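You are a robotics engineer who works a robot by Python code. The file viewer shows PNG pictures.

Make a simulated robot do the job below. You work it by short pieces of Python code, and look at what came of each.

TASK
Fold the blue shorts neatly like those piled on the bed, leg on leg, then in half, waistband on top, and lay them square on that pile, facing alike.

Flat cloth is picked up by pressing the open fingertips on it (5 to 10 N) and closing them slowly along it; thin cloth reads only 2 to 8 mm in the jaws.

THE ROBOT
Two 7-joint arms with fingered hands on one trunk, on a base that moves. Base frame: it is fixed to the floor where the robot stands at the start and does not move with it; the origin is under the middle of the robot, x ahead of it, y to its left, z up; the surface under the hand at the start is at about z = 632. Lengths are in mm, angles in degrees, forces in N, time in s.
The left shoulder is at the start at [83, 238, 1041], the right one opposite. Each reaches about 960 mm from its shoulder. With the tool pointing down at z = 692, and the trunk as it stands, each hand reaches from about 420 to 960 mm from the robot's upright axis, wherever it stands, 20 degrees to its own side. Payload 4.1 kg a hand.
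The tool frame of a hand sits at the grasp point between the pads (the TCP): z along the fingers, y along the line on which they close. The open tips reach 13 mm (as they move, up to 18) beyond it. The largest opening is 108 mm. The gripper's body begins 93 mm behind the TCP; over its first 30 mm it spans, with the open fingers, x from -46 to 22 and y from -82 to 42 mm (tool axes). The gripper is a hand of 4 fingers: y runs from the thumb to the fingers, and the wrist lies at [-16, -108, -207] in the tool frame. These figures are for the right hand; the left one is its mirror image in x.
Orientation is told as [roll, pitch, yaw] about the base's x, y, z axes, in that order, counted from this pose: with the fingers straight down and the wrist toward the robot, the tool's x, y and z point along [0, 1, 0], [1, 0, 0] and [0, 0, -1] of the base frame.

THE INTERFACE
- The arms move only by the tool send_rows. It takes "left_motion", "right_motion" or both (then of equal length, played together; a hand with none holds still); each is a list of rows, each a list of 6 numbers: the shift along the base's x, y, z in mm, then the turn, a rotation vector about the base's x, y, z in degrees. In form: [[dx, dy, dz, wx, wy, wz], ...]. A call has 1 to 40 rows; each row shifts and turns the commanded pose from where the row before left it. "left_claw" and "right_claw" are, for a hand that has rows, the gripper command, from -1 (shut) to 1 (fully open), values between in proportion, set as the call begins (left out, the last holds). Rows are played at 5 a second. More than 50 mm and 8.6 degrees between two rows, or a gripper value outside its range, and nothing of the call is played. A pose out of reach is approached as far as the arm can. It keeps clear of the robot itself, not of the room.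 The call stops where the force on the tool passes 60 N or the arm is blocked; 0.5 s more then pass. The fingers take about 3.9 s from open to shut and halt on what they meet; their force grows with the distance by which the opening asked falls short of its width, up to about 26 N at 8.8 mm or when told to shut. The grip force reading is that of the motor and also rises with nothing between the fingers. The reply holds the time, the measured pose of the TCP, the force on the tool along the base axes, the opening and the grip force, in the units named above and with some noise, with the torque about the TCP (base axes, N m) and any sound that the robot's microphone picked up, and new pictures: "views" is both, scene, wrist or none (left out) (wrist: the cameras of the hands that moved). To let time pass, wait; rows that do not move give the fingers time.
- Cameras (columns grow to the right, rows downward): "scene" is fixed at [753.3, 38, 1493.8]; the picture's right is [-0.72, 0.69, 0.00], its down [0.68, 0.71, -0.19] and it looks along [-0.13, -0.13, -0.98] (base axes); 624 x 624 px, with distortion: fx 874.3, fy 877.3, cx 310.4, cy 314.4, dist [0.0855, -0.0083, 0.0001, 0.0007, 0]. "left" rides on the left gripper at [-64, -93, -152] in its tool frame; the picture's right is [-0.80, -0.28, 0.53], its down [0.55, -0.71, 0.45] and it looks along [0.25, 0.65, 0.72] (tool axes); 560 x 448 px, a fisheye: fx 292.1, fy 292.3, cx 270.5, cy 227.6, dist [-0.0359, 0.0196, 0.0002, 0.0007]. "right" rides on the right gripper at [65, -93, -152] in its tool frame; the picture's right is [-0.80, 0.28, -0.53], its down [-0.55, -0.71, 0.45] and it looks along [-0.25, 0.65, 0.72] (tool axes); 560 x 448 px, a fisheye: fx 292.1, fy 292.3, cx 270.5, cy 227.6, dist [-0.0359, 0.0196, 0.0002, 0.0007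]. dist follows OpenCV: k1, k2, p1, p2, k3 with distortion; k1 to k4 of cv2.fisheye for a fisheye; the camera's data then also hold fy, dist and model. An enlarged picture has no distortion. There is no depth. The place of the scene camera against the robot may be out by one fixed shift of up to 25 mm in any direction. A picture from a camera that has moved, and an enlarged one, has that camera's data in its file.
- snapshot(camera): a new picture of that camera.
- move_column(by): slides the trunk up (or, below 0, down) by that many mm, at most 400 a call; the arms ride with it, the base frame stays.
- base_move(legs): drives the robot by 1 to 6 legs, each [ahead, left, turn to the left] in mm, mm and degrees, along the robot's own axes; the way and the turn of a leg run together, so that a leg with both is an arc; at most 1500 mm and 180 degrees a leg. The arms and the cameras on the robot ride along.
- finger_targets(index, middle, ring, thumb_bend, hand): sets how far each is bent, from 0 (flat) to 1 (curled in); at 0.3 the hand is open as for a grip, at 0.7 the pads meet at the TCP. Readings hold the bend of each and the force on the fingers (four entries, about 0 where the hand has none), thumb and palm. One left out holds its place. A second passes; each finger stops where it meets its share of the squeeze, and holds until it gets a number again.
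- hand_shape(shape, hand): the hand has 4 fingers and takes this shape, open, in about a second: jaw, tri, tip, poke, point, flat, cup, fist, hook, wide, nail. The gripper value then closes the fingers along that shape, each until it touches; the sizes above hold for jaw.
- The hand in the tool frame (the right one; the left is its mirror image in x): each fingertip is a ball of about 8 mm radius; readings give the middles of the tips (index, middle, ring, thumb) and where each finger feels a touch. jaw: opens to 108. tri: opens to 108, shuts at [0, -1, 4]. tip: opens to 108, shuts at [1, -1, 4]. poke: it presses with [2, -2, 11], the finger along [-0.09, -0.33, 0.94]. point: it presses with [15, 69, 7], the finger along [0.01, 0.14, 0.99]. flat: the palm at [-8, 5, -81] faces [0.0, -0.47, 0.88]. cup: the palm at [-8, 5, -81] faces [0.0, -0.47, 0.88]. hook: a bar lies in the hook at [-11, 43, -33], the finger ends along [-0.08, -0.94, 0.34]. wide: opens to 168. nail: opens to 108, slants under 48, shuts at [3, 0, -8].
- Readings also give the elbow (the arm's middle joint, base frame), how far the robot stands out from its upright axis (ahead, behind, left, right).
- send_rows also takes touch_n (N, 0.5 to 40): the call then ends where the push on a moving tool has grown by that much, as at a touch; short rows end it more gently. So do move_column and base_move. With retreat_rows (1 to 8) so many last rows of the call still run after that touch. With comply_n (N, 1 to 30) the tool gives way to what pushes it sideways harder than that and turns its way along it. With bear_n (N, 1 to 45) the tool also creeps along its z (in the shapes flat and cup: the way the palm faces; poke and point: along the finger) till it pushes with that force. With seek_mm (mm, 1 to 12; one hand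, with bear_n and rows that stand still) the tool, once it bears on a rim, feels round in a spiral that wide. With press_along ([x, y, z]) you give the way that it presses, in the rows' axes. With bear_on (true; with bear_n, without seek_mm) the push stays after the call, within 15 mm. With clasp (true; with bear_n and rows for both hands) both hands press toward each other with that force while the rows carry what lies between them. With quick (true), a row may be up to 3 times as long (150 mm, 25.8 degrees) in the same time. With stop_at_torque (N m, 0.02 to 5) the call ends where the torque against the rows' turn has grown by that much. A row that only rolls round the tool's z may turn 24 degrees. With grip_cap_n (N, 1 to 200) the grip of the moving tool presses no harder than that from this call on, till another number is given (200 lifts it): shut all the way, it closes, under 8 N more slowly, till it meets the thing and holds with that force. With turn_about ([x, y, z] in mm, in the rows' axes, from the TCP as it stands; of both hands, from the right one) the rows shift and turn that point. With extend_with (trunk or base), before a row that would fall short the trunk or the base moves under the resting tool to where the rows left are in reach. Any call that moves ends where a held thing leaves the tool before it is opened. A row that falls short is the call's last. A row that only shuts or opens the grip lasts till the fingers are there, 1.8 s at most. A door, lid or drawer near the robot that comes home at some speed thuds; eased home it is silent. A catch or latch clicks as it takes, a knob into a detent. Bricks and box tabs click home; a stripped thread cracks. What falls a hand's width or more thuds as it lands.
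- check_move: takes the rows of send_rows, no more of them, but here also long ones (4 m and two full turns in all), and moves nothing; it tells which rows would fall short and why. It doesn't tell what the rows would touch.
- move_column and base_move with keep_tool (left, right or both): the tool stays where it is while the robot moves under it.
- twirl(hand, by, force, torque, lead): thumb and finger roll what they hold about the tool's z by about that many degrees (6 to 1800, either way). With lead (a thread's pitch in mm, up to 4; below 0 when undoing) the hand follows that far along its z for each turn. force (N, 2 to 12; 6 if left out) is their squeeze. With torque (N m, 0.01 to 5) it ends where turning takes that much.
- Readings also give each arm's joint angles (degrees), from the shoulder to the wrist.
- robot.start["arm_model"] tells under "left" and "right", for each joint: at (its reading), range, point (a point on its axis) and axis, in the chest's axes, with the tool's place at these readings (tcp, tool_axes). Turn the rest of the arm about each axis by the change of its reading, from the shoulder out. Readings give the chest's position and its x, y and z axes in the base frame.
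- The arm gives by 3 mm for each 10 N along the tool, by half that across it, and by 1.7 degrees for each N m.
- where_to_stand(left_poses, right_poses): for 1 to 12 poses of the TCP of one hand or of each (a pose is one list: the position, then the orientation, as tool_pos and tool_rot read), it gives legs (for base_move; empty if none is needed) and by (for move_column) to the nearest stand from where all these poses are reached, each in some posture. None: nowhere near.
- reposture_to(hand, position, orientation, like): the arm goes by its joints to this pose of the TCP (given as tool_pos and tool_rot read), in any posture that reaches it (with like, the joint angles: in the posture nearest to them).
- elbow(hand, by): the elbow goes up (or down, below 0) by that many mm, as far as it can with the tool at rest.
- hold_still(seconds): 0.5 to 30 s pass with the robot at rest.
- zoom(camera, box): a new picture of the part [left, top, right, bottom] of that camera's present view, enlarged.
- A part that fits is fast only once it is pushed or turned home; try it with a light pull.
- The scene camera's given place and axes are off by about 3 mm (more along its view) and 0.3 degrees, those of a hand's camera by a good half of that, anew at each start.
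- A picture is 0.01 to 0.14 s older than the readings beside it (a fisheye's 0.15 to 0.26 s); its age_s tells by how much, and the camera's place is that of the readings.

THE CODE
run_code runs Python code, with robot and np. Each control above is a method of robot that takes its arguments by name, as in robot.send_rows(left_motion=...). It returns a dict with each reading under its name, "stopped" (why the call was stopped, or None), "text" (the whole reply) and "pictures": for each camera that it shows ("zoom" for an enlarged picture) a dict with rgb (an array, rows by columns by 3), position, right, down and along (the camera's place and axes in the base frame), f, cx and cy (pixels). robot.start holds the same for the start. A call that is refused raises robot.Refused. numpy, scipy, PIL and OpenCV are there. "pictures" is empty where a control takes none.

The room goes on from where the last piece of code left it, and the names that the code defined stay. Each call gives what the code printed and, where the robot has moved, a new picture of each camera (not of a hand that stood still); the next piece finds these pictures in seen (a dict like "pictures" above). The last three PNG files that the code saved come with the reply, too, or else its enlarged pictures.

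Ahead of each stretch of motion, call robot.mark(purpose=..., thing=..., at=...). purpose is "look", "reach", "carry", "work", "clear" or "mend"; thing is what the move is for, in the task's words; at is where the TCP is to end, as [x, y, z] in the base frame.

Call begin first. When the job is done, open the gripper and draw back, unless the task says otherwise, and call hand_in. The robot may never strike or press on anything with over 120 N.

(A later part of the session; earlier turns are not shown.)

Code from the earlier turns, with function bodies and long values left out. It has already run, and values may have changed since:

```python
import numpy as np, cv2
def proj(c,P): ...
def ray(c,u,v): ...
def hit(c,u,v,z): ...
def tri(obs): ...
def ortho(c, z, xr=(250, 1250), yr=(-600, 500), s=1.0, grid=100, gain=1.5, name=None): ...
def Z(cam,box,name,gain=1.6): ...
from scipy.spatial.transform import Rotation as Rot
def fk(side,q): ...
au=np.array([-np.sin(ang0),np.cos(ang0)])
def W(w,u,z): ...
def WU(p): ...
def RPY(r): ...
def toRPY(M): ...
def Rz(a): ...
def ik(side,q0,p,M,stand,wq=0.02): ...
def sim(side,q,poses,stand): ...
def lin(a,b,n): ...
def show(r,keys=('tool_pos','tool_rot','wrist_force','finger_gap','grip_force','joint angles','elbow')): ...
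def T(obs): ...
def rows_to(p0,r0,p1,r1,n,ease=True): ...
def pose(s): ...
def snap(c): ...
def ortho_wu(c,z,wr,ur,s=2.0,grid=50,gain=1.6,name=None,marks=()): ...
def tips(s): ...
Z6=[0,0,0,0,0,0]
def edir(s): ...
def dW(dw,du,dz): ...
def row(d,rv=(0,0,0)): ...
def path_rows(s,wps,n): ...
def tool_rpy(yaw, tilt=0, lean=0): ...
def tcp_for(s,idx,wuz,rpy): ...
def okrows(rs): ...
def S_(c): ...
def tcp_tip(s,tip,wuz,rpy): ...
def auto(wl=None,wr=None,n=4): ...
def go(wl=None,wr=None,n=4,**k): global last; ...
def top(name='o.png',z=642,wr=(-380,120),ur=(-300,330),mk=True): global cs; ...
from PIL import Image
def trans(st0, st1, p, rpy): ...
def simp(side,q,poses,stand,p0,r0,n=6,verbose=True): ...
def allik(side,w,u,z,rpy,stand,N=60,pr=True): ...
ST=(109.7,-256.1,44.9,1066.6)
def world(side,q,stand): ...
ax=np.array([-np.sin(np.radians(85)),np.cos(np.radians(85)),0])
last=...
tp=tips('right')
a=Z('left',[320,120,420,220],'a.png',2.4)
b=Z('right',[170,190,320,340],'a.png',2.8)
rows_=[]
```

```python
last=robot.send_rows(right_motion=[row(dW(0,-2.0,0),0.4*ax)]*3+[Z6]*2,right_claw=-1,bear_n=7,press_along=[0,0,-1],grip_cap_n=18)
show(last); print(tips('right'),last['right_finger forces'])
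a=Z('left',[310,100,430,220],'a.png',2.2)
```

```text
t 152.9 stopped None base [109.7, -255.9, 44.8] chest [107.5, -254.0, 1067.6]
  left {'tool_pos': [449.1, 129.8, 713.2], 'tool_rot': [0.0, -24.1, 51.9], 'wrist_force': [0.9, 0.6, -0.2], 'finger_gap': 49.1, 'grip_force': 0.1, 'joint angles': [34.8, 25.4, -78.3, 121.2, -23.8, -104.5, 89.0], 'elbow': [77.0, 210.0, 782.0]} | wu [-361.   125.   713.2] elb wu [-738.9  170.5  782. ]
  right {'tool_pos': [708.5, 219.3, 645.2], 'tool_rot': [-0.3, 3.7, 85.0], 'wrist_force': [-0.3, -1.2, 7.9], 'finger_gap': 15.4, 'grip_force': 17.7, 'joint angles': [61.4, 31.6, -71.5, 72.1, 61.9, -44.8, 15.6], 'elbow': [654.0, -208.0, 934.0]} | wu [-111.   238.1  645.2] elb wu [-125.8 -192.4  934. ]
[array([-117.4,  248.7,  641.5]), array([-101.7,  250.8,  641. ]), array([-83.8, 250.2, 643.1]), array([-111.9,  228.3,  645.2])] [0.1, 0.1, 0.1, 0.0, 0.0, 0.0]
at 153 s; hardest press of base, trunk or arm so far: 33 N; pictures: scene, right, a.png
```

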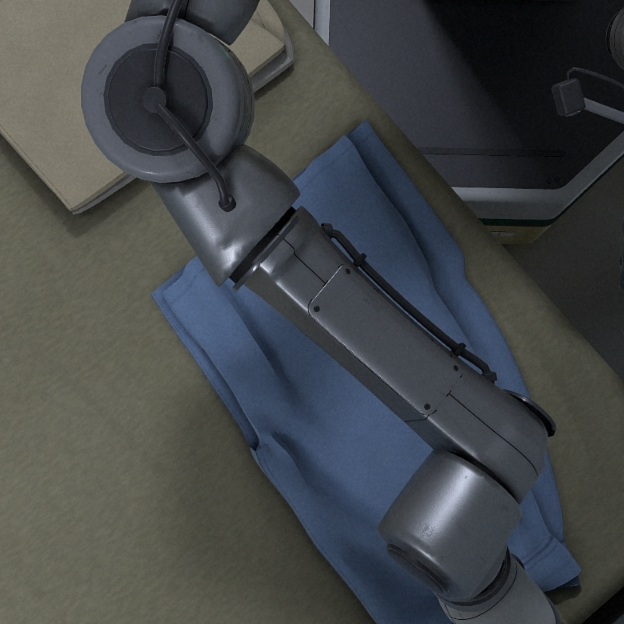

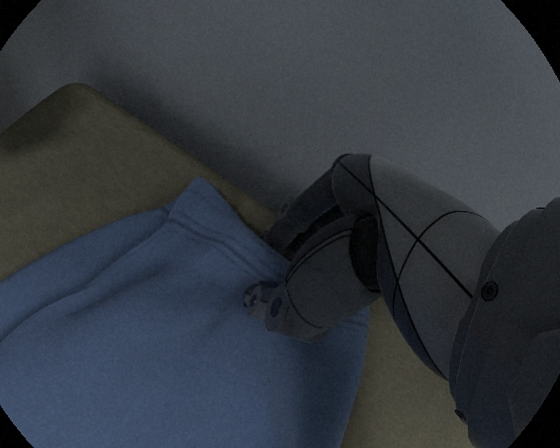

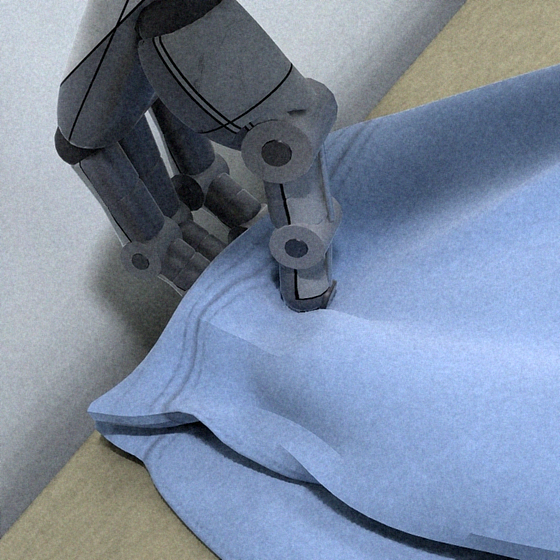

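```python
robot.mark(purpose='work',thing='waistband of the blue shorts',at=[float(x) for x in W(-113,-122,672)])
wr=[(W(-111,234,675),tool_rpy(85,3.5)),(W(-111,216,712),tool_rpy(85,2))]
print(go(None,wr,n=5)); show(last)
a=Z('left',[300,50,500,250],'a.png',2.2); b=Z('right',[130,170,350,390],'b.png',2.4)
```

```text
True
t 154.4 stopped None base [109.7, -255.9, 44.8] chest [108.4, -253.4, 1067.5]
  left {'tool_pos': [449.4, 130.0, 712.8], 'tool_rot': [0.0, -24.0, 51.9], 'wrist_force': [0.1, 0.5, -0.4], 'finger_gap': 49.1, 'grip_force': 0.1, 'joint angles': [34.8, 25.4, -78.3, 121.3, -23.8, -104.5, 89.0], 'elbow': [77.0, 210.0, 781.0]} | wu [-360.7  125.2  712.8] elb wu [-738.9  170.5  781. ]
  right {'tool_pos': [705.8, 196.6, 708.1], 'tool_rot': [0.1, 2.2, 84.9], 'wrist_force': [-0.4, 0.8, -1.7], 'finger_gap': 8.1, 'grip_force': 17.7, 'joint angles': [61.9, 39.4, -68.2, 85.4, 60.6, -49.6, 21.0], 'elbow': [680.0, -247.0, 959.0]} | wu [-111.6  215.2  708.1] elb wu [ -96.3 -228.9  959. ]
at 155 s; hardest press of base, trunk or arm so far: 33 N; pictures: scene, right, a.png, b.png
```

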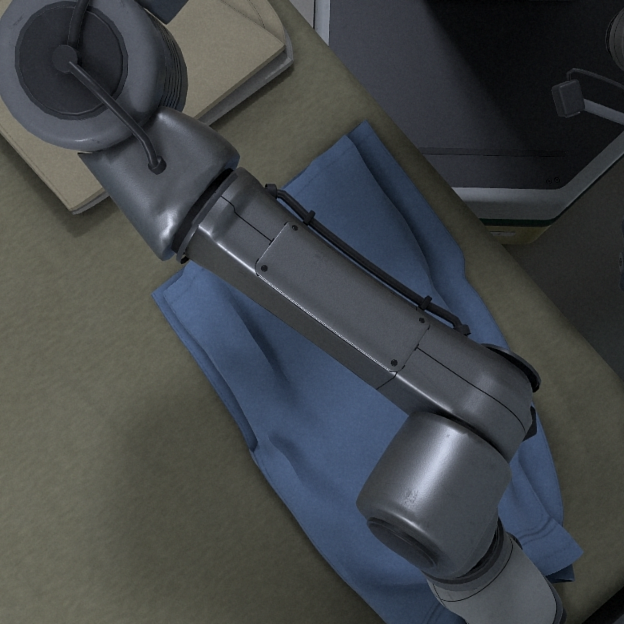

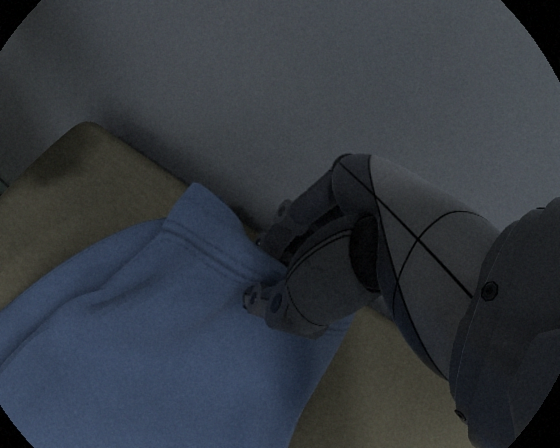

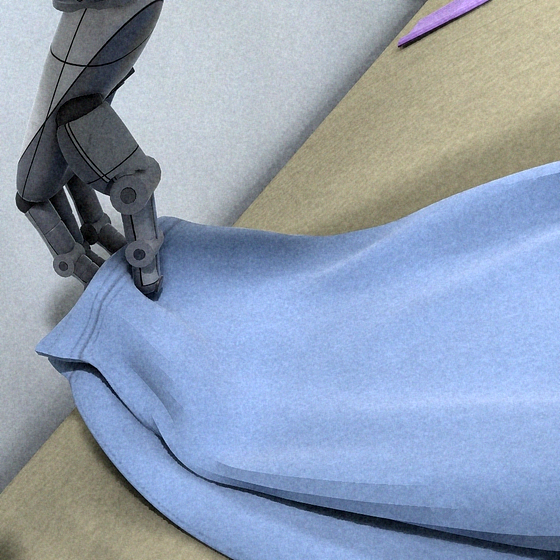

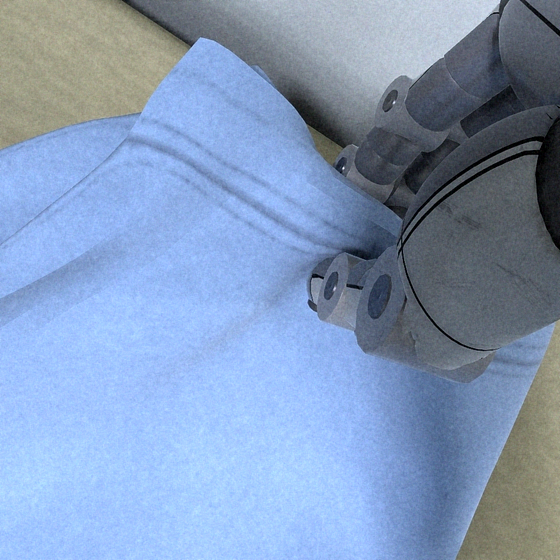

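```python
a=Z('left',[305,130,385,210],'a.png',2.4); b=Z('scene',[520,510,620,610],'b.png',2.2)
print(tips('right'),last['right_fingertips'])
```

```text
[array([-120.8,  223.8,  705.2]), array([-102.1,  226.1,  703.5]), array([-84.6, 223.5, 706.2]), array([-112.8,  205.5,  706.7])] [[9.2, 8.7, 2.6], [-9.5, 11.0, 4.2], [-27.0, 8.3, 1.5], [1.3, -9.6, 1.8]]
at 155 s; hardest press of base, trunk or arm so far: 33 N; pictures: a.png, b.png
```

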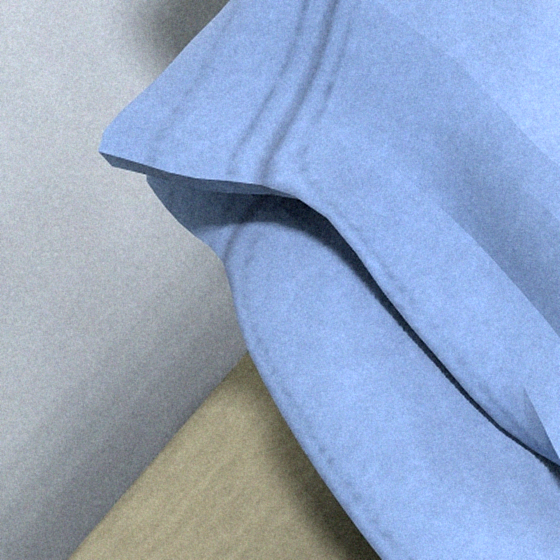

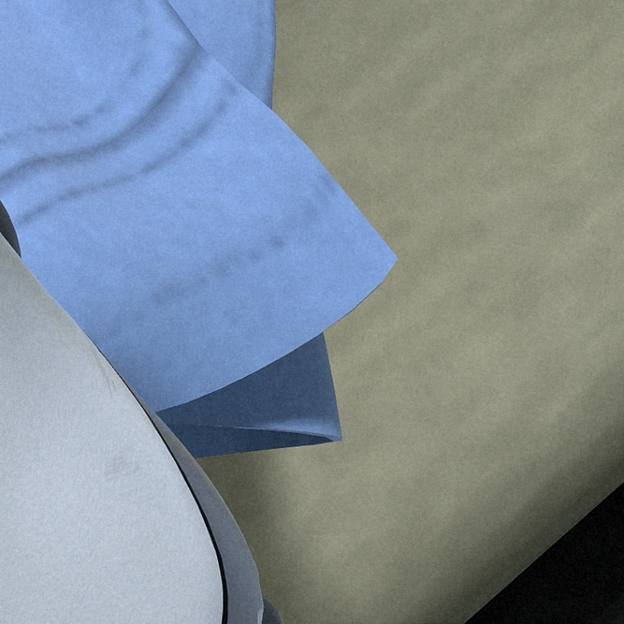

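```python
print('top',T([(a,100,152),(S_(b),397,259)]),'low',T([(a,147,177),(S_(b),341,439)]))
```

```text
top (array([-186.9,  248.6,  713.8]), array([2.5, 2.5])) low (array([-168.1,  266.1,  696.1]), array([2.4, 2.4]))
at 155 s; hardest press of base, trunk or arm so far: 33 N; pictures: none, as the robot has not moved
```

```python
wr=[(W(-111,160,768),tool_rpy(85,-3)),(W(-112,60,803),tool_rpy(85,-13)),(W(-112,-30,775),tool_rpy(85,-22))]
print(go(None,wr,n=13)); show(last)
a=Z('left',[380,0,560,260],'a.png',2.2); top()
```

```text
True
t 157.9 stopped None base [109.7, -255.9, 44.8] chest [108.3, -255.1, 1066.8]
  left {'tool_pos': [449.8, 129.6, 712.8], 'tool_rot': [0.0, -24.0, 51.9], 'wrist_force': [-0.1, 1.0, -0.9], 'finger_gap': 49.1, 'grip_force': 0.1, 'joint angles': [34.9, 25.5, -78.2, 121.3, -23.6, -104.4, 88.9], 'elbow': [77.0, 211.0, 781.0]} | wu [-360.3  124.9  712.8] elb wu [-739.   171.5  781. ]
  right {'tool_pos': [682.7, -48.0, 774.2], 'tool_rot': [0.2, -22.2, 85.1], 'wrist_force': [-0.8, 0.1, -1.1], 'finger_gap': 7.3, 'grip_force': 18.3, 'joint angles': [20.2, 76.5, -45.9, 128.3, 32.1, -22.3, 37.0], 'elbow': [648.0, -564.0, 977.0]} | wu [-112.   -30.5  774.2] elb wu [ -98.9 -547.5  977. ]
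at 158 s; hardest press of base, trunk or arm so far: 33 N; pictures: scene, right, a.png, o.png
```

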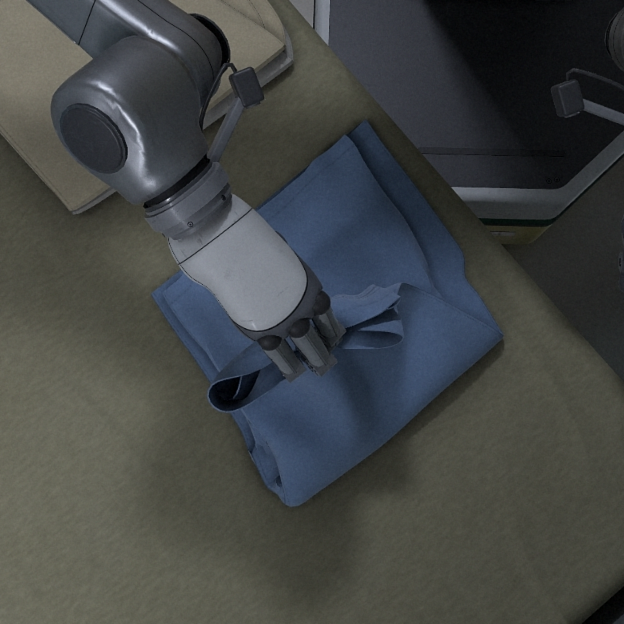

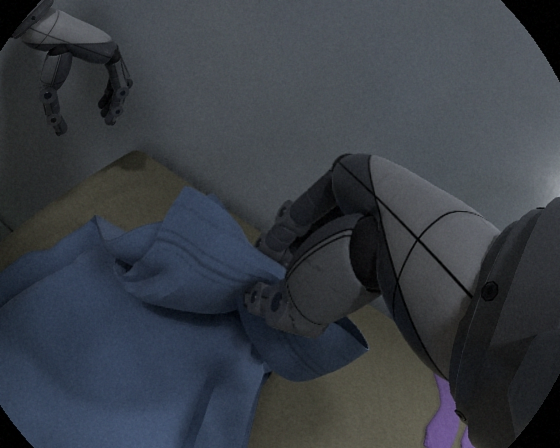

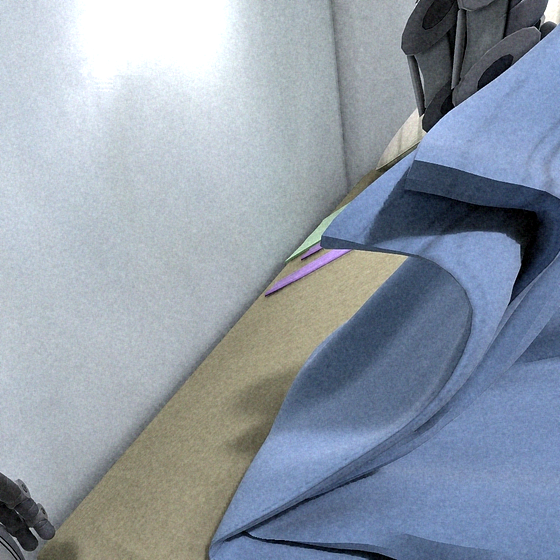

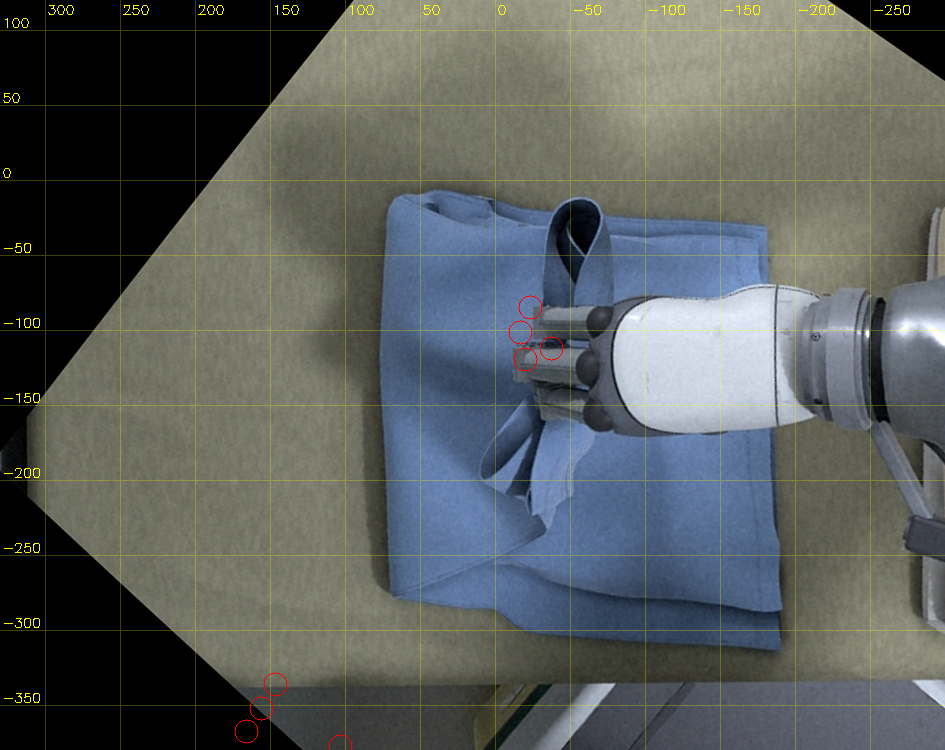

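```python
a=Z('scene',[190,250,420,480],'a.png',2.0); b=Z('right',[80,160,390,420],'b.png',2.4); c=Z('left',[430,20,560,200],'c.png',2.2)
```

```text
at 159 s; hardest press of base, trunk or arm so far: 33 N; pictures: a.png, b.png, c.png
```

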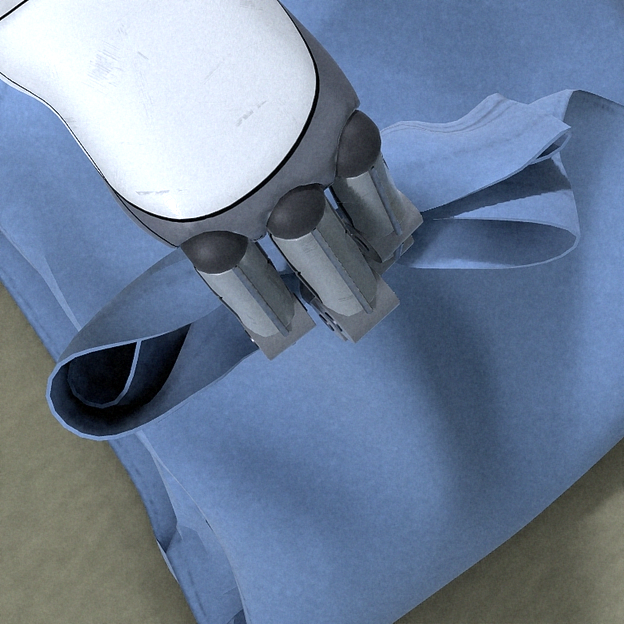

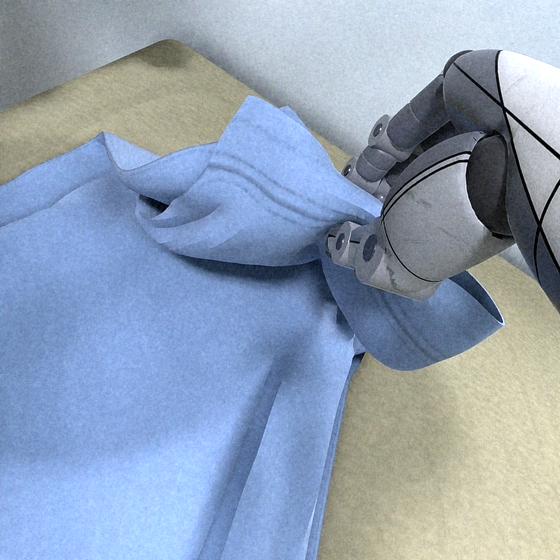

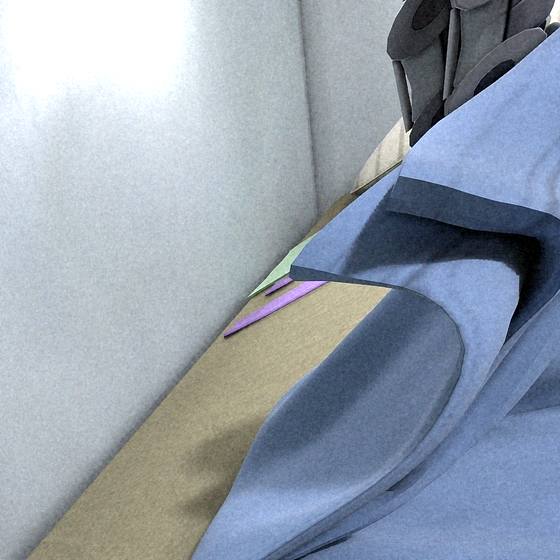

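```python
qr=np.array(last['right_joint angles']); p,r=pose('right')
simp('right',qr,[(-112,-85,728,tool_rpy(85,-34)),(-113,-124,674,tool_rpy(85,-43)),(-113,-215,690,tool_rpy(85,-40))],ST,p,r)
wr=[(W(-112,-82,732),tool_rpy(85,-33)),(W(-113,-112,695),tool_rpy(85,-40)),(W(-113,-122,676),tool_rpy(85,-43))]
print(go(None,wr,n=9)); show(last); print(tips('right'))
a=Z('scene',[130,110,430,410],'a.png',2.0); top()
```

```text
r [-112  -85  728] [  0. -34.  85.] err 0.0 [ -5.  69. -31. 123.  20.  -3.  32.] elb [-163. -614.  917.] wr [ -95. -290.  839.]
r [-113 -124  674] [  0. -43.  85.] err 0.0 [-14.  62. -30. 113.  18.  15.  24.] elb [-210. -638.  879.] wr [ -96. -344.  752.]
r [-113 -215  690] [  0. -40.  85.] err 0.0 [-29.  71. -21. 116.  19.  23.  25.] elb [-228. -693.  950.] wr [ -96. -431.  779.]
True
t 161.1 stopped None base [109.7, -255.9, 44.8] chest [107.8, -255.5, 1066.8]
  left {'tool_pos': [449.8, 129.6, 712.8], 'tool_rot': [0.0, -24.1, 51.9], 'wrist_force': [-0.3, 0.3, 0.0], 'finger_gap': 49.1, 'grip_force': 0.1, 'joint angles': [34.9, 25.5, -78.2, 121.2, -23.6, -104.3, 89.0], 'elbow': [77.0, 211.0, 781.0]} | wu [-360.3  124.9  712.8] elb wu [-739.   171.5  781. ]
  right {'tool_pos': [673.0, -139.1, 676.2], 'tool_rot': [-0.1, -42.6, 85.0], 'wrist_force': [0.5, -0.4, -0.8], 'finger_gap': 6.4, 'grip_force': 18.1, 'joint angles': [-12.9, 62.6, -29.8, 113.5, 17.0, 14.2, 25.7], 'elbow': [526.0, -644.0, 879.0]} | wu [-113.2 -122.1  676.2] elb wu [-212.9 -638.4  879. ]
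[array([-120.9, -110.3,  681.1]), array([-102.4, -109.8,  681.2]), array([ -86.3, -116.6,  679.8]), array([-113.8, -127. ,  668.8])]
at 161 s; hardest press of base, trunk or arm so far: 33 N; pictures: scene, right, a.png, o.png
```

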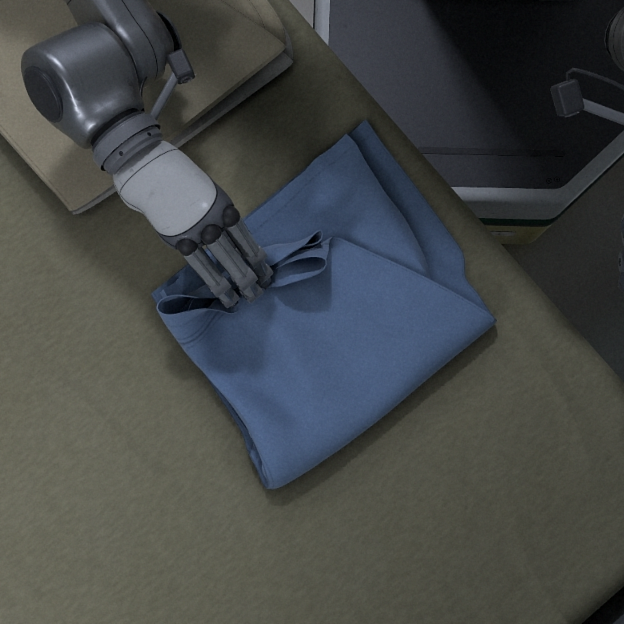

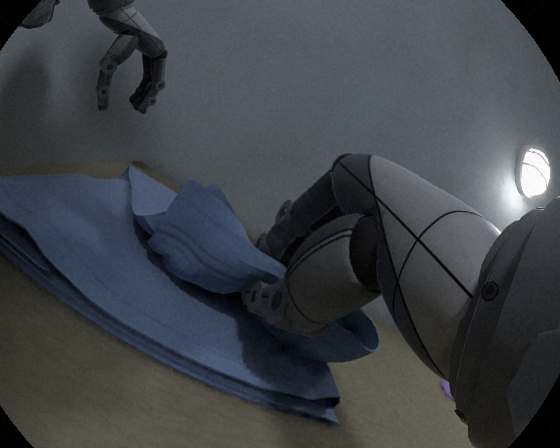

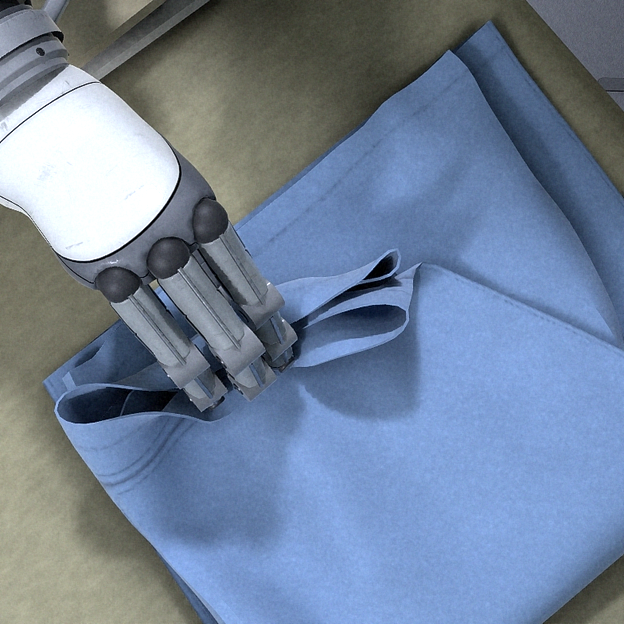

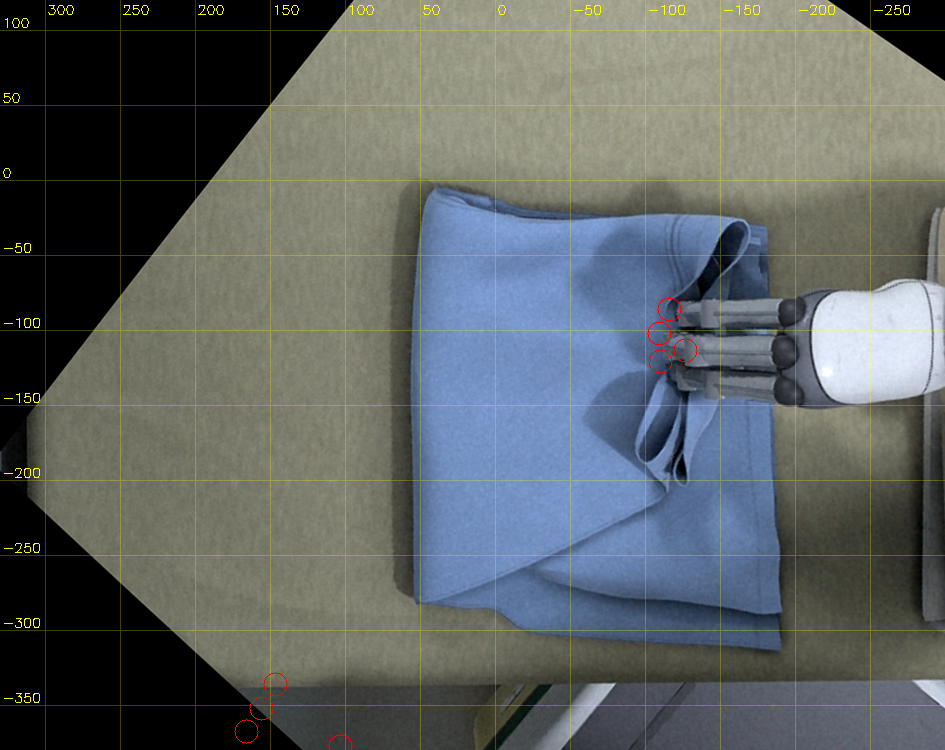

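```python
wr=[(W(-114,-133,672),tool_rpy(85,-43))]
print(go(None,wr,n=2))
robot.mark(purpose='clear',thing='waistband of the blue shorts',at=[float(x) for x in W(-130,-215,715)])
last=robot.send_rows(right_motion=[Z6]*3,right_claw=-0.4,grip_cap_n=200); show(last); print(tips('right'))
a=Z('scene',[130,150,380,400],'a.png',2.0); b=Z('right',[110,150,400,400],'b.png',2.4)
```

```text
True
t 163.3 stopped None base [109.7, -255.9, 44.8] chest [107.8, -255.7, 1066.8]
  left {'tool_pos': [449.8, 129.5, 712.8], 'tool_rot': [0.0, -24.1, 51.9], 'wrist_force': [-0.3, 0.4, 0.1], 'finger_gap': 49.1, 'grip_force': 0.2, 'joint angles': [34.9, 25.5, -78.2, 121.2, -23.6, -104.3, 89.0], 'elbow': [77.0, 211.0, 781.0]} | wu [-360.3  124.8  712.8] elb wu [-739.   171.5  781. ]
  right {'tool_pos': [670.7, -149.9, 671.9], 'tool_rot': [0.1, -43.3, 84.8], 'wrist_force': [-1.7, -1.1, -0.4], 'finger_gap': 34.1, 'grip_force': 0.2, 'joint angles': [-14.5, 62.7, -29.4, 112.8, 17.0, 16.5, 25.1], 'elbow': [520.0, -650.0, 880.0]} | wu [-114.5 -133.   671.9] elb wu [-218.4 -644.9  880. ]
[array([-123.8, -112.9,  685.4]), array([-105.4, -113.6,  686. ]), array([ -87.8, -115.5,  687.5]), array([-112.6, -149.2,  653.3])]
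at 164 s; hardest press of base, trunk or arm so far: 33 N; pictures: scene, right, a.png, b.png
```

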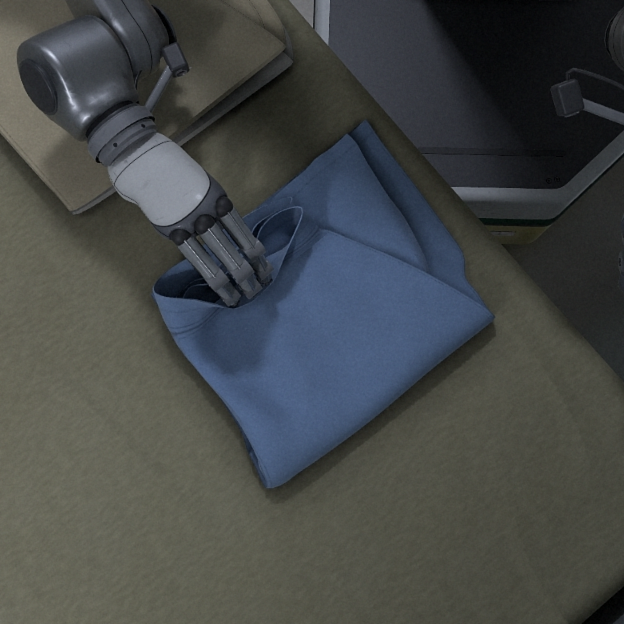

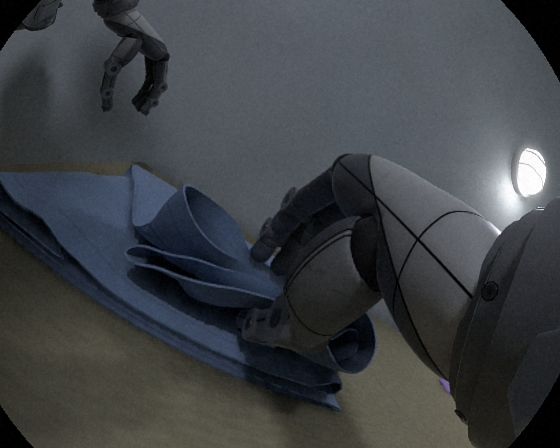

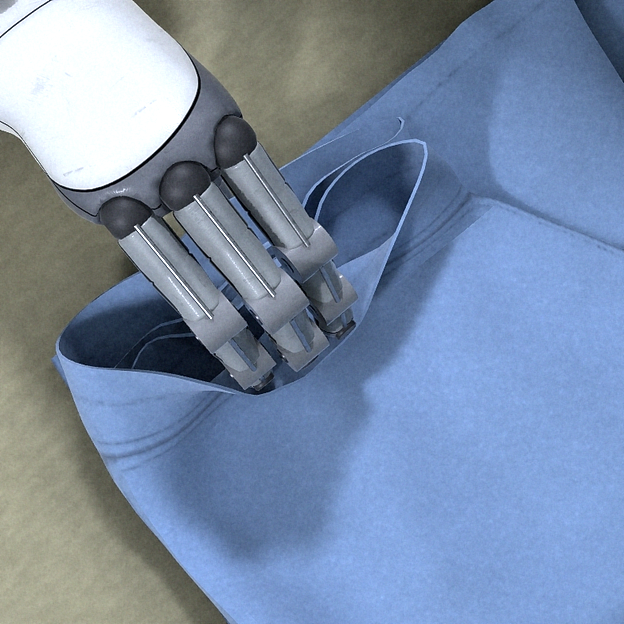

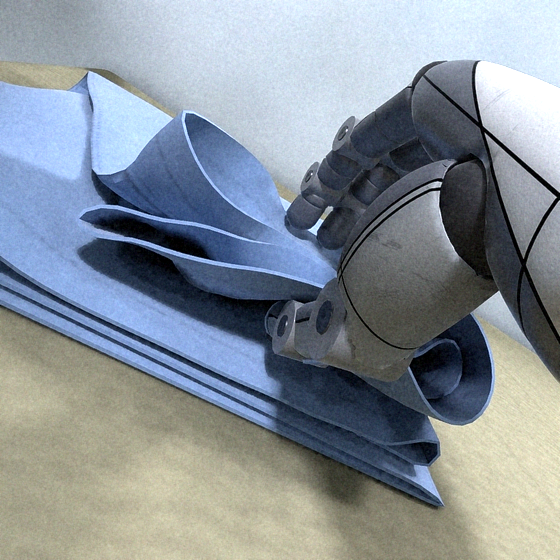

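```python
wr=[(W(-115,-172,675),tool_rpy(85,-42)),(W(-116,-208,690),tool_rpy(85,-37)),(W(-112,-222,730),tool_rpy(85,-27)),(W(-100,-210,770),tool_rpy(85,-15))]
print(go(None,wr,n=9)); show(last)
a=Z('scene',[130,110,510,500],'a.png',2.0); top()
```

```text
True
t 165.8 stopped None base [109.6, -255.9, 44.8] chest [108.0, -255.6, 1066.7]
  left {'tool_pos': [449.8, 129.5, 712.8], 'tool_rot': [0.0, -24.1, 51.9], 'wrist_force': [-0.7, 0.8, 0.0], 'finger_gap': 49.1, 'grip_force': 0.1, 'joint angles': [34.9, 25.5, -78.2, 121.2, -23.6, -104.4, 89.0], 'elbow': [77.0, 211.0, 781.0]} | wu [-360.3  124.8  712.8] elb wu [-739.   171.5  781. ]
  right {'tool_pos': [678.8, -228.1, 769.9], 'tool_rot': [-0.2, -14.8, 84.9], 'wrist_force': [-0.7, 0.1, -0.7], 'finger_gap': 34.1, 'grip_force': 0.0, 'joint angles': [-32.1, 99.5, -10.5, 131.4, 25.1, -0.5, 43.0], 'elbow': [577.0, -661.0, 1120.0]} | wu [ -99.2 -210.2  769.9] elb wu [-160.6 -650.6 1120. ]
at 166 s; hardest press of base, trunk or arm so far: 33 N; pictures: scene, right, a.png, o.png
```

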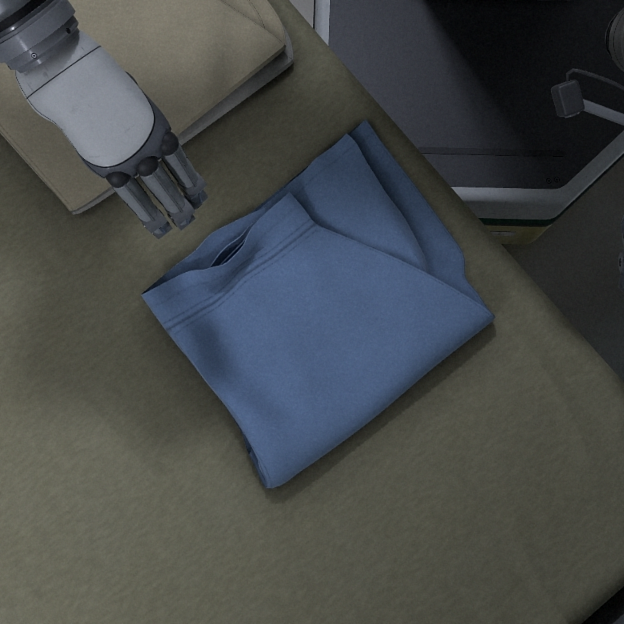

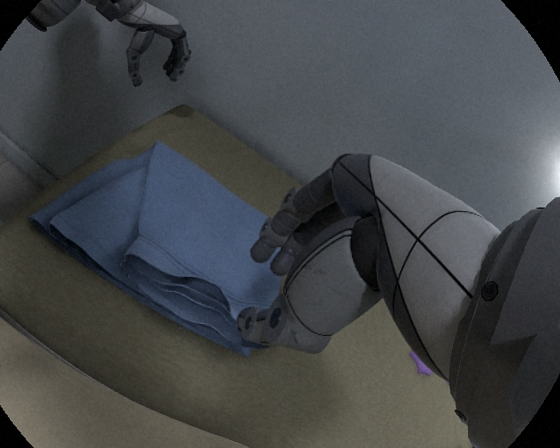

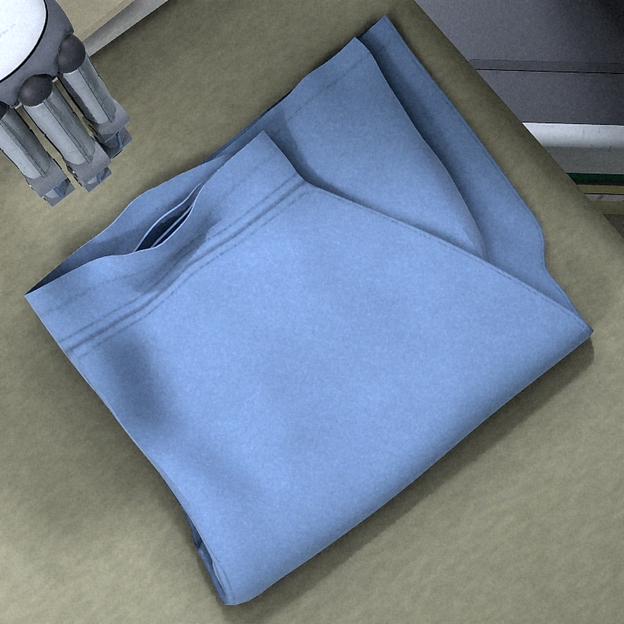

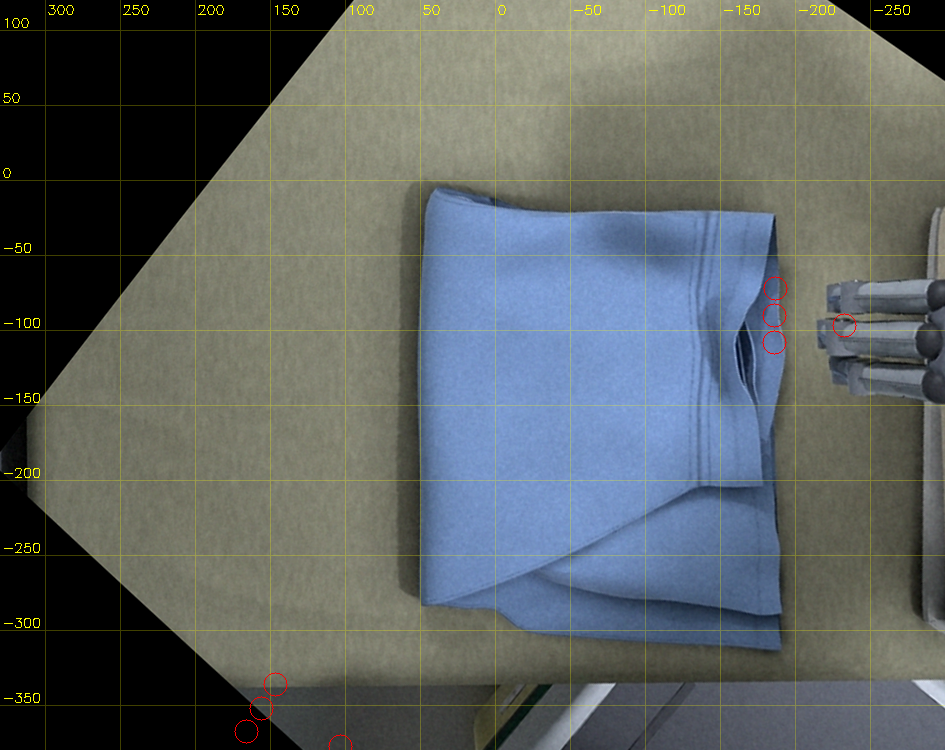

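```python
Q5={k:snap(k) for k in ('scene','right','left')}
Image.fromarray(np.clip(Q5['left']['rgb']*2.0,0,255).astype(np.uint8)).save('a.png')
zr5=Z('right',[20,130,290,380],'b.png',2.4)
zl5=Z('left',[420,100,560,350],'c.png',2.2)
```

```text
at 166 s; hardest press of base, trunk or arm so far: 33 N; pictures: a.png, b.png, c.png
```

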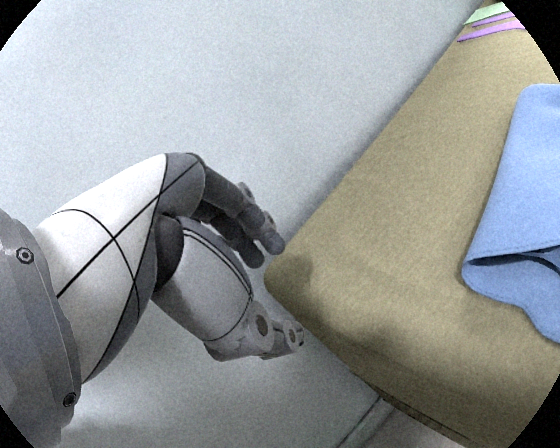

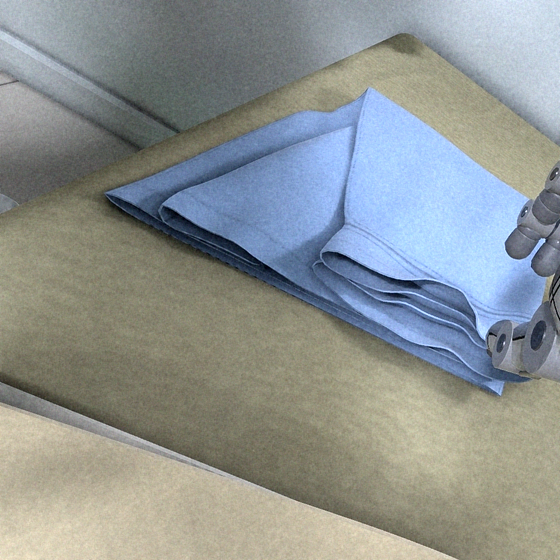

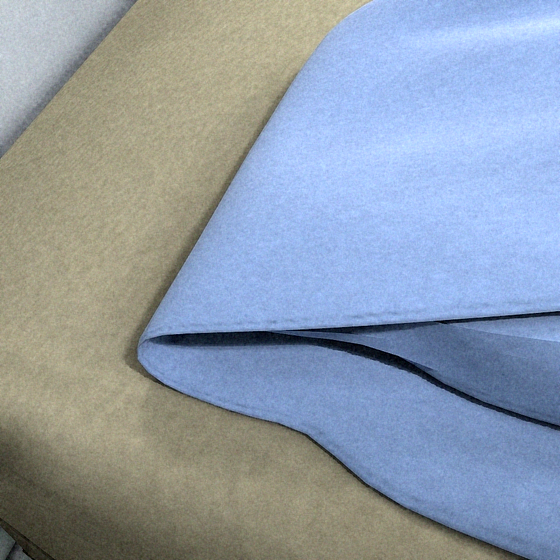

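```python
def rp(side,tilt,lean=9,yaw=85):
    # lean about the bed's u axis, tops of the hands apart
    s=1 if side=='right' else -1
    axu=np.array([au[0],au[1],0.]); M=Rot.from_rotvec(axu*np.radians(s*lean)).as_matrix()@RPY(tool_rpy(yaw,tilt))
    return toRPY(M)
for s,w in (('right',-50),('left',-213)):
    M=RPY(rp(s,4.5)); p=W(w,31,647); sg=1 if s=='right' else -1
    print(s,rp(s,4.5),'cam',WU(p+M@np.array([65*sg,-93,-152])).round(0),'tips',[WU(p+M@np.array(t)*1).round(1) for t in ([9*sg,35,4.2],[-10*sg,35,4.2],[-28*sg,36,0],[-3*sg,-34.5,3.2])])
qr=np.array(last['right_joint angles']); p,r=pose('right')
qr,pr_,rr_=simp('right',qr,[(-60,-60,770,rp('right',0,5)),(-50,31,690,rp('right',4.5)),(-50,31,647,rp('right',4.5)),(-50,10,647,rp('right',9)),(-50,-30,760,rp('right',5)),(-50,-130,860,rp('right',0)),(-50,-195,935,rp('right',-5))],ST,p,r)
ql=np.array(last['left_joint angles']); p,r=pose('left')
ql,pl_,rl_=simp('left',ql,[(-270,70,725,rp('left',-8,5,72)),(-213,31,690,rp('left',4.5)),(-213,31,647,rp('left',4.5)),(-213,10,647,rp('left',9)),(-213,-30,760,rp('left',5)),(-213,-130,860,rp('left',0)),(-213,-195,935,rp('left',-5))],ST,p,r)
b=W(-663,-630,0); ST2=(b[0],b[1],44.8,1066.7)
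p,r=trans(ST,ST2,pr_,rr_); print(WU(p))
simp('right',qr,[(-55,-500,880,rp('right',5)),(-55,-400,800,rp('right',20)),(-55,-335,690,rp('right',30)),(-55,-270,720,rp('right',20))],ST2,p,r)
p,r=trans(ST,ST2,pl_,rl_); print(WU(p))
_=simp('left',ql,[(-218,-500,880,rp('left',5)),(-218,-400,800,rp('left',20)),(-218,-335,690,rp('left',30)),(-218,-270,720,rp('left',20))],ST2,p,r)
```

```text
right [ 9.   4.4 85.7] cam [-89. -50. 814.] tips [array([-60.2,  65.5, 641.6]), array([-41.4,  65.6, 638.6]), array([-23. ,  67. , 639.9]), array([-46.9,  -3.6, 646. ])]
left [-9.   4.5 84.3] cam [-173.  -49.  814.] tips [array([-203.2,   65.6,  641.5]), array([-222. ,   65.5,  638.6]), array([-240.4,   66.7,  639.8]), array([-215.7,   -3.7,  646.1])]
r [-60 -60 770] [ 5. -0. 85.] err 0.0 [ 36.  79. -48. 121.  76. -44.  11.] elb [ -69. -505. 1026.] wr [ -25. -168.  975.]
r [-50  31 690] [ 9.  4. 86.] err 0.0 [ 44.  60. -55. 100.  77. -50.   5.] elb [ -63. -394.  954.] wr [  0. -61. 900.]
r [-50  31 647] [ 9.  4. 86.] err 0.0 [ 42.  57. -56.  96.  75. -47.   3.] elb [ -71. -388.  932.] wr [  0. -61. 857.]
r [-50  10 647] [ 9.  9. 86.] err 0.0 [ 43.  59. -57.  97.  77. -51.   3.] elb [ -67. -392.  941.] wr [  1. -64. 863.]
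r [-50 -30 760] [ 9.  5. 86.] err 0.0 [ 43.  73. -50. 112.  84. -52.   7.] elb [ -57. -457. 1010.] wr [   0. -120.  970.]
r [ -50 -130  860] [ 9. -0. 85.] err 0.0 [ 36.  96. -40. 124. 104. -44.  -2.] elb [ -95. -563. 1124.] wr [  -1. -238. 1062.]
r [ -50 -195  935] [ 9. -5. 84.] err 0.0 [ 36. 116. -39. 125. 136. -38. -25.] elb [-161. -607. 1227.] wr [  -3. -321. 1127.]
l [-270   70  725] [-5. -9. 73.] err 0.0 [  32.   -4.  -60.  100.  -23. -115.   86.] elb [-613.   33.  751.] wr [-332.  -59.  910.]
l [-213   31  690] [-9.  4. 84.] err 0.0 [  33.  -15.  -52.   85.  -18. -111.   98.] elb [-568.  -24.  765.] wr [-262.  -61.  900.]
l [-213   31  647] [-9.  4. 84.] err 0.0 [  30.  -14.  -54.   81.  -18. -106.  100.] elb [-581.  -27.  756.] wr [-262.  -61.  857.]
l [-213   10  647] [-9.  9. 84.] err 0.0 [  29.  -16.  -53.   82.  -15. -106.  100.] elb [-580.  -38.  754.] wr [-263.  -65.  863.]
l [-213  -30  760] [-9.  5. 84.] err 17.3 [  29.  -23.  -52.   91.  -27. -115.   91.] elb [-556.  -78.  770.] wr [-281. -116.  958.]
l [-213 -130  860] [-9.  0. 85.] err 77.1 [  30.  -23.  -66.  102.  -31. -115.   97.] elb [-554.  -81.  772.] wr [-343. -203. 1002.]
l [-213 -195  935] [-9. -5. 86.] err 120.5 [  39.  -23.  -71.  107.  -27. -115.  103.] elb [-525.  -61.  798.] wr [-371. -241. 1034.]
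[ -49.5 -535.5  935.1]
r [ -55 -500  880] [ 9.  5. 86.] err 0.0 [ 38. 100. -39. 126. 109. -49.  -4.] elb [-106. -913. 1149.] wr [  -5. -590. 1090.]
r [ -55 -400  800] [10. 20. 88.] err 0.0 [ 52.  73. -52. 112.  91. -71.   9.] elb [ -49. -771. 1040.] wr [  -3. -431. 1026.]
r [ -55 -335  690] [10. 30. 90.] err 0.0 [ 56.  53. -62.  91.  83. -75.   5.] elb [ -61. -659.  974.] wr [  -2. -325.  918.]
r [ -55 -270  720] [10. 20. 88.] err 0.0 [ 58.  51. -59.  88.  82. -70.   5.] elb [ -64. -638.  976.] wr [  -3. -301.  946.]
[-212.5 -535.2  935.1]
l [-218 -500  880] [-9.  5. 84.] err 115.6 [  31.  -23.  -67.  106.  -24. -115.  101.] elb [-551. -419.  774.] wr [-357. -545. 1017.]
l [-218 -400  800] [-10.  20.  82.] err 81.9 [  28.  -23.  -48.  101.  -16. -115.   92.] elb [-560. -420.  767.] wr [-310. -426.  992.]
l [-218 -335  690] [-10.  30.  80.] err 33.8 [  28.  -21.  -34.   89.   -6. -112.   86.] elb [-562. -401.  765.] wr [-271. -325.  918.]
l [-218 -270  720] [-10.  20.  82.] err 0.0 [  34.  -17.  -34.   89.  -10. -113.   84.] elb [-555. -360.  776.] wr [-270. -301.  946.]
at 166 s; hardest press of base, trunk or arm so far: 33 N; pictures: none, as the robot has not moved
```

```python
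q0=np.array([56,12,-67,94,51,-100,124.])
ql,pl_,rl_=simp('left',q0,[(-213,31,647,rp('left',4.5))],ST,W(-213,31,647),rp('left',4.5))
ql,pl_,rl_=simp('left',ql,[(-213,10,647,rp('left',9)),(-213,-20,710,rp('left',5)),(-213,-120,790,rp('left',-5))],ST,pl_,rl_)
qr,pr_,rr_=simp('right',np.array([42,57,-56,96,75,-47,3.]),[(-50,10,647,rp('right',9)),(-50,-20,710,rp('right',5)),(-50,-120,790,rp('right',-5))],ST,W(-50,31,647),rp('right',4.5))
b=W(-663,-690,0); ST2=(b[0],b[1],44.8,1066.7+145)
p,r=trans(ST,ST2,pl_,rl_); print(WU(p))
_=simp('left',ql,[(-218,-500,880,rp('left',5)),(-218,-400,800,rp('left',20)),(-218,-335,690,rp('left',30)),(-218,-270,720,rp('left',20))],ST2,p,r)
p,r=trans(ST,ST2,pr_,rr_); print(WU(p))
_=simp('right',qr,[(-55,-500,880,rp('right',5)),(-55,-400,800,rp('right',20)),(-55,-335,690,rp('right',30)),(-55,-270,720,rp('right',20))],ST2,p,r)
wl=[(W(-285,85,722),rp('left',-10,4,68)),(W(-222,40,700),rp('left',2,8,83)),(W(-213,31,672),rp('left',4.5))]
wr=[(W(-68,-90,765),rp('right',-5,4)),(W(-52,15,718),rp('right',3,8)),(W(-50,31,672),rp('right',4.5))]
wl2=wl+[(W(-213,10,647),rp('left',9)),(W(-213,-20,710),rp('left',5)),(W(-213,-120,790),rp('left',-5))]
wr2=wr+[(W(-50,10,647),rp('right',9)),(W(-50,-20,710),rp('right',5)),(W(-50,-120,790),rp('right',-5))]
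print(robot.check_move(**auto(wl,wr,10))['text'][:300]); print(robot.check_move(**auto(wl2,wr2,20))['text'][:600])
```

```text
l [-213   31  647] [-9.  4. 84.] err 0.0 [  59.    4.  -83.   91.   29. -105.  139.] elb [-543.  132.  865.] wr [-262.  -61.  857.]
l [-213   10  647] [-9.  9. 84.] err 0.0 [  58.    3.  -82.   93.   31. -104.  138.] elb [-544.  129.  860.] wr [-263.  -64.  863.]
l [-213  -20  710] [-9.  5. 84.] err 0.0 [  63.    0.  -80.   98.   34. -115.  143.] elb [-515.  118.  887.] wr [-262. -110.  921.]
l [-213 -120  790] [-9. -5. 86.] err 0.0 [  94.  -10.  -88.   99.   67. -115.  169.] elb [-422.   49. 1051.] wr [-259. -246.  982.]
r [-50  10 647] [ 9.  9. 86.] err 0.0 [ 43.  59. -57.  97.  77. -51.   3.] elb [ -68. -392.  941.] wr [  1. -64. 863.]
r [-50 -20 710] [ 9.  5. 86.] err 0.0 [ 41.  68. -53. 108.  80. -50.   6.] elb [ -61. -443.  979.] wr [   0. -110.  920.]
r [ -50 -120  790] [ 9. -5. 84.] err 0.0 [ 28.  91. -42. 123.  95. -33.  -3.] elb [ -91. -563. 1082.] wr [  -3. -246.  982.]
[-212.4 -520.2  935.1]
l [-218 -500  880] [-9.  5. 84.] err 0.0 [  87.   -4.  -92.  102.   61. -104.  167.] elb [-445. -305. 1163.] wr [-267. -590. 1091.]
l [-218 -400  800] [-10.  20.  82.] err 0.0 [ 76.  11. -96. 100.  55. -82. 153.] elb [-519. -215. 1121.] wr [-270. -431. 1026.]
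l [-218 -335  690] [-10.  30.  80.] err 0.0 [ 67.  14. -98.  83.  55. -62. 136.] elb [-559. -208. 1062.] wr [-271. -325.  918.]
l [-218 -270  720] [-10.  20.  82.] err 0.0 [  71.   17. -100.   84.   52.  -67.  138.] elb [-561. -191. 1091.] wr [-270. -301.  946.]
[ -49.4 -520.5  935.1]
r [ -55 -500  880] [ 9.  5. 86.] err 0.0 [ 34.  81. -49. 118.  85. -45.   4.] elb [ -72. -917. 1173.] wr [  -5. -590. 1090.]
r [ -55 -400  800] [10. 20. 88.] err 0.0 [ 48.  57. -60.  95.  79. -63.   5.] elb [ -63. -762. 1099.] wr [  -3. -431. 1026.]
r [ -55 -335  690] [10. 30. 90.] err 0.0 [ 54.  33. -67.  59.  80. -65.  -8.] elb [-122. -622. 1046.] wr [  -2. -325.  918.]
r [ -55 -270  720] [10. 20. 88.] err 0.0 [ 57.  31. -64.  57.  80. -60.  -9.] elb [-127. -603. 1054.] wr [  -3. -301.  946.]
every row is in reach
left fingertips at the last pose, as now bent (base frame): [[599.0, 53.0, 667.0], [582.0, 55.0, 664.0], [564.0, 58.0, 665.0], [582.0, -9.0, 671.0]]
right fingertips at the last pose, as now bent (base frame): [[741.0, 32.0, 668.0], [759.0, 31.0, 665.0], [777.0, 30.0, 666.0], [
every row is in reach
left fingertips at the last pose, as now bent (base frame): [[585.0, -96.0, 790.0], [567.0, -95.0, 787.0], [549.0, -92.0, 788.0], [569.0, -159.0, 784.0]]
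right fingertips at the last pose, as now bent (base frame): [[728.0, -117.0, 790.0], [746.0, -119.0, 787.0], [764.0, -121.0, 788.0], [735.0, -167.0, 784.0]]
at 166 s; hardest press of base, trunk or arm so far: 33 N; pictures: scene
```

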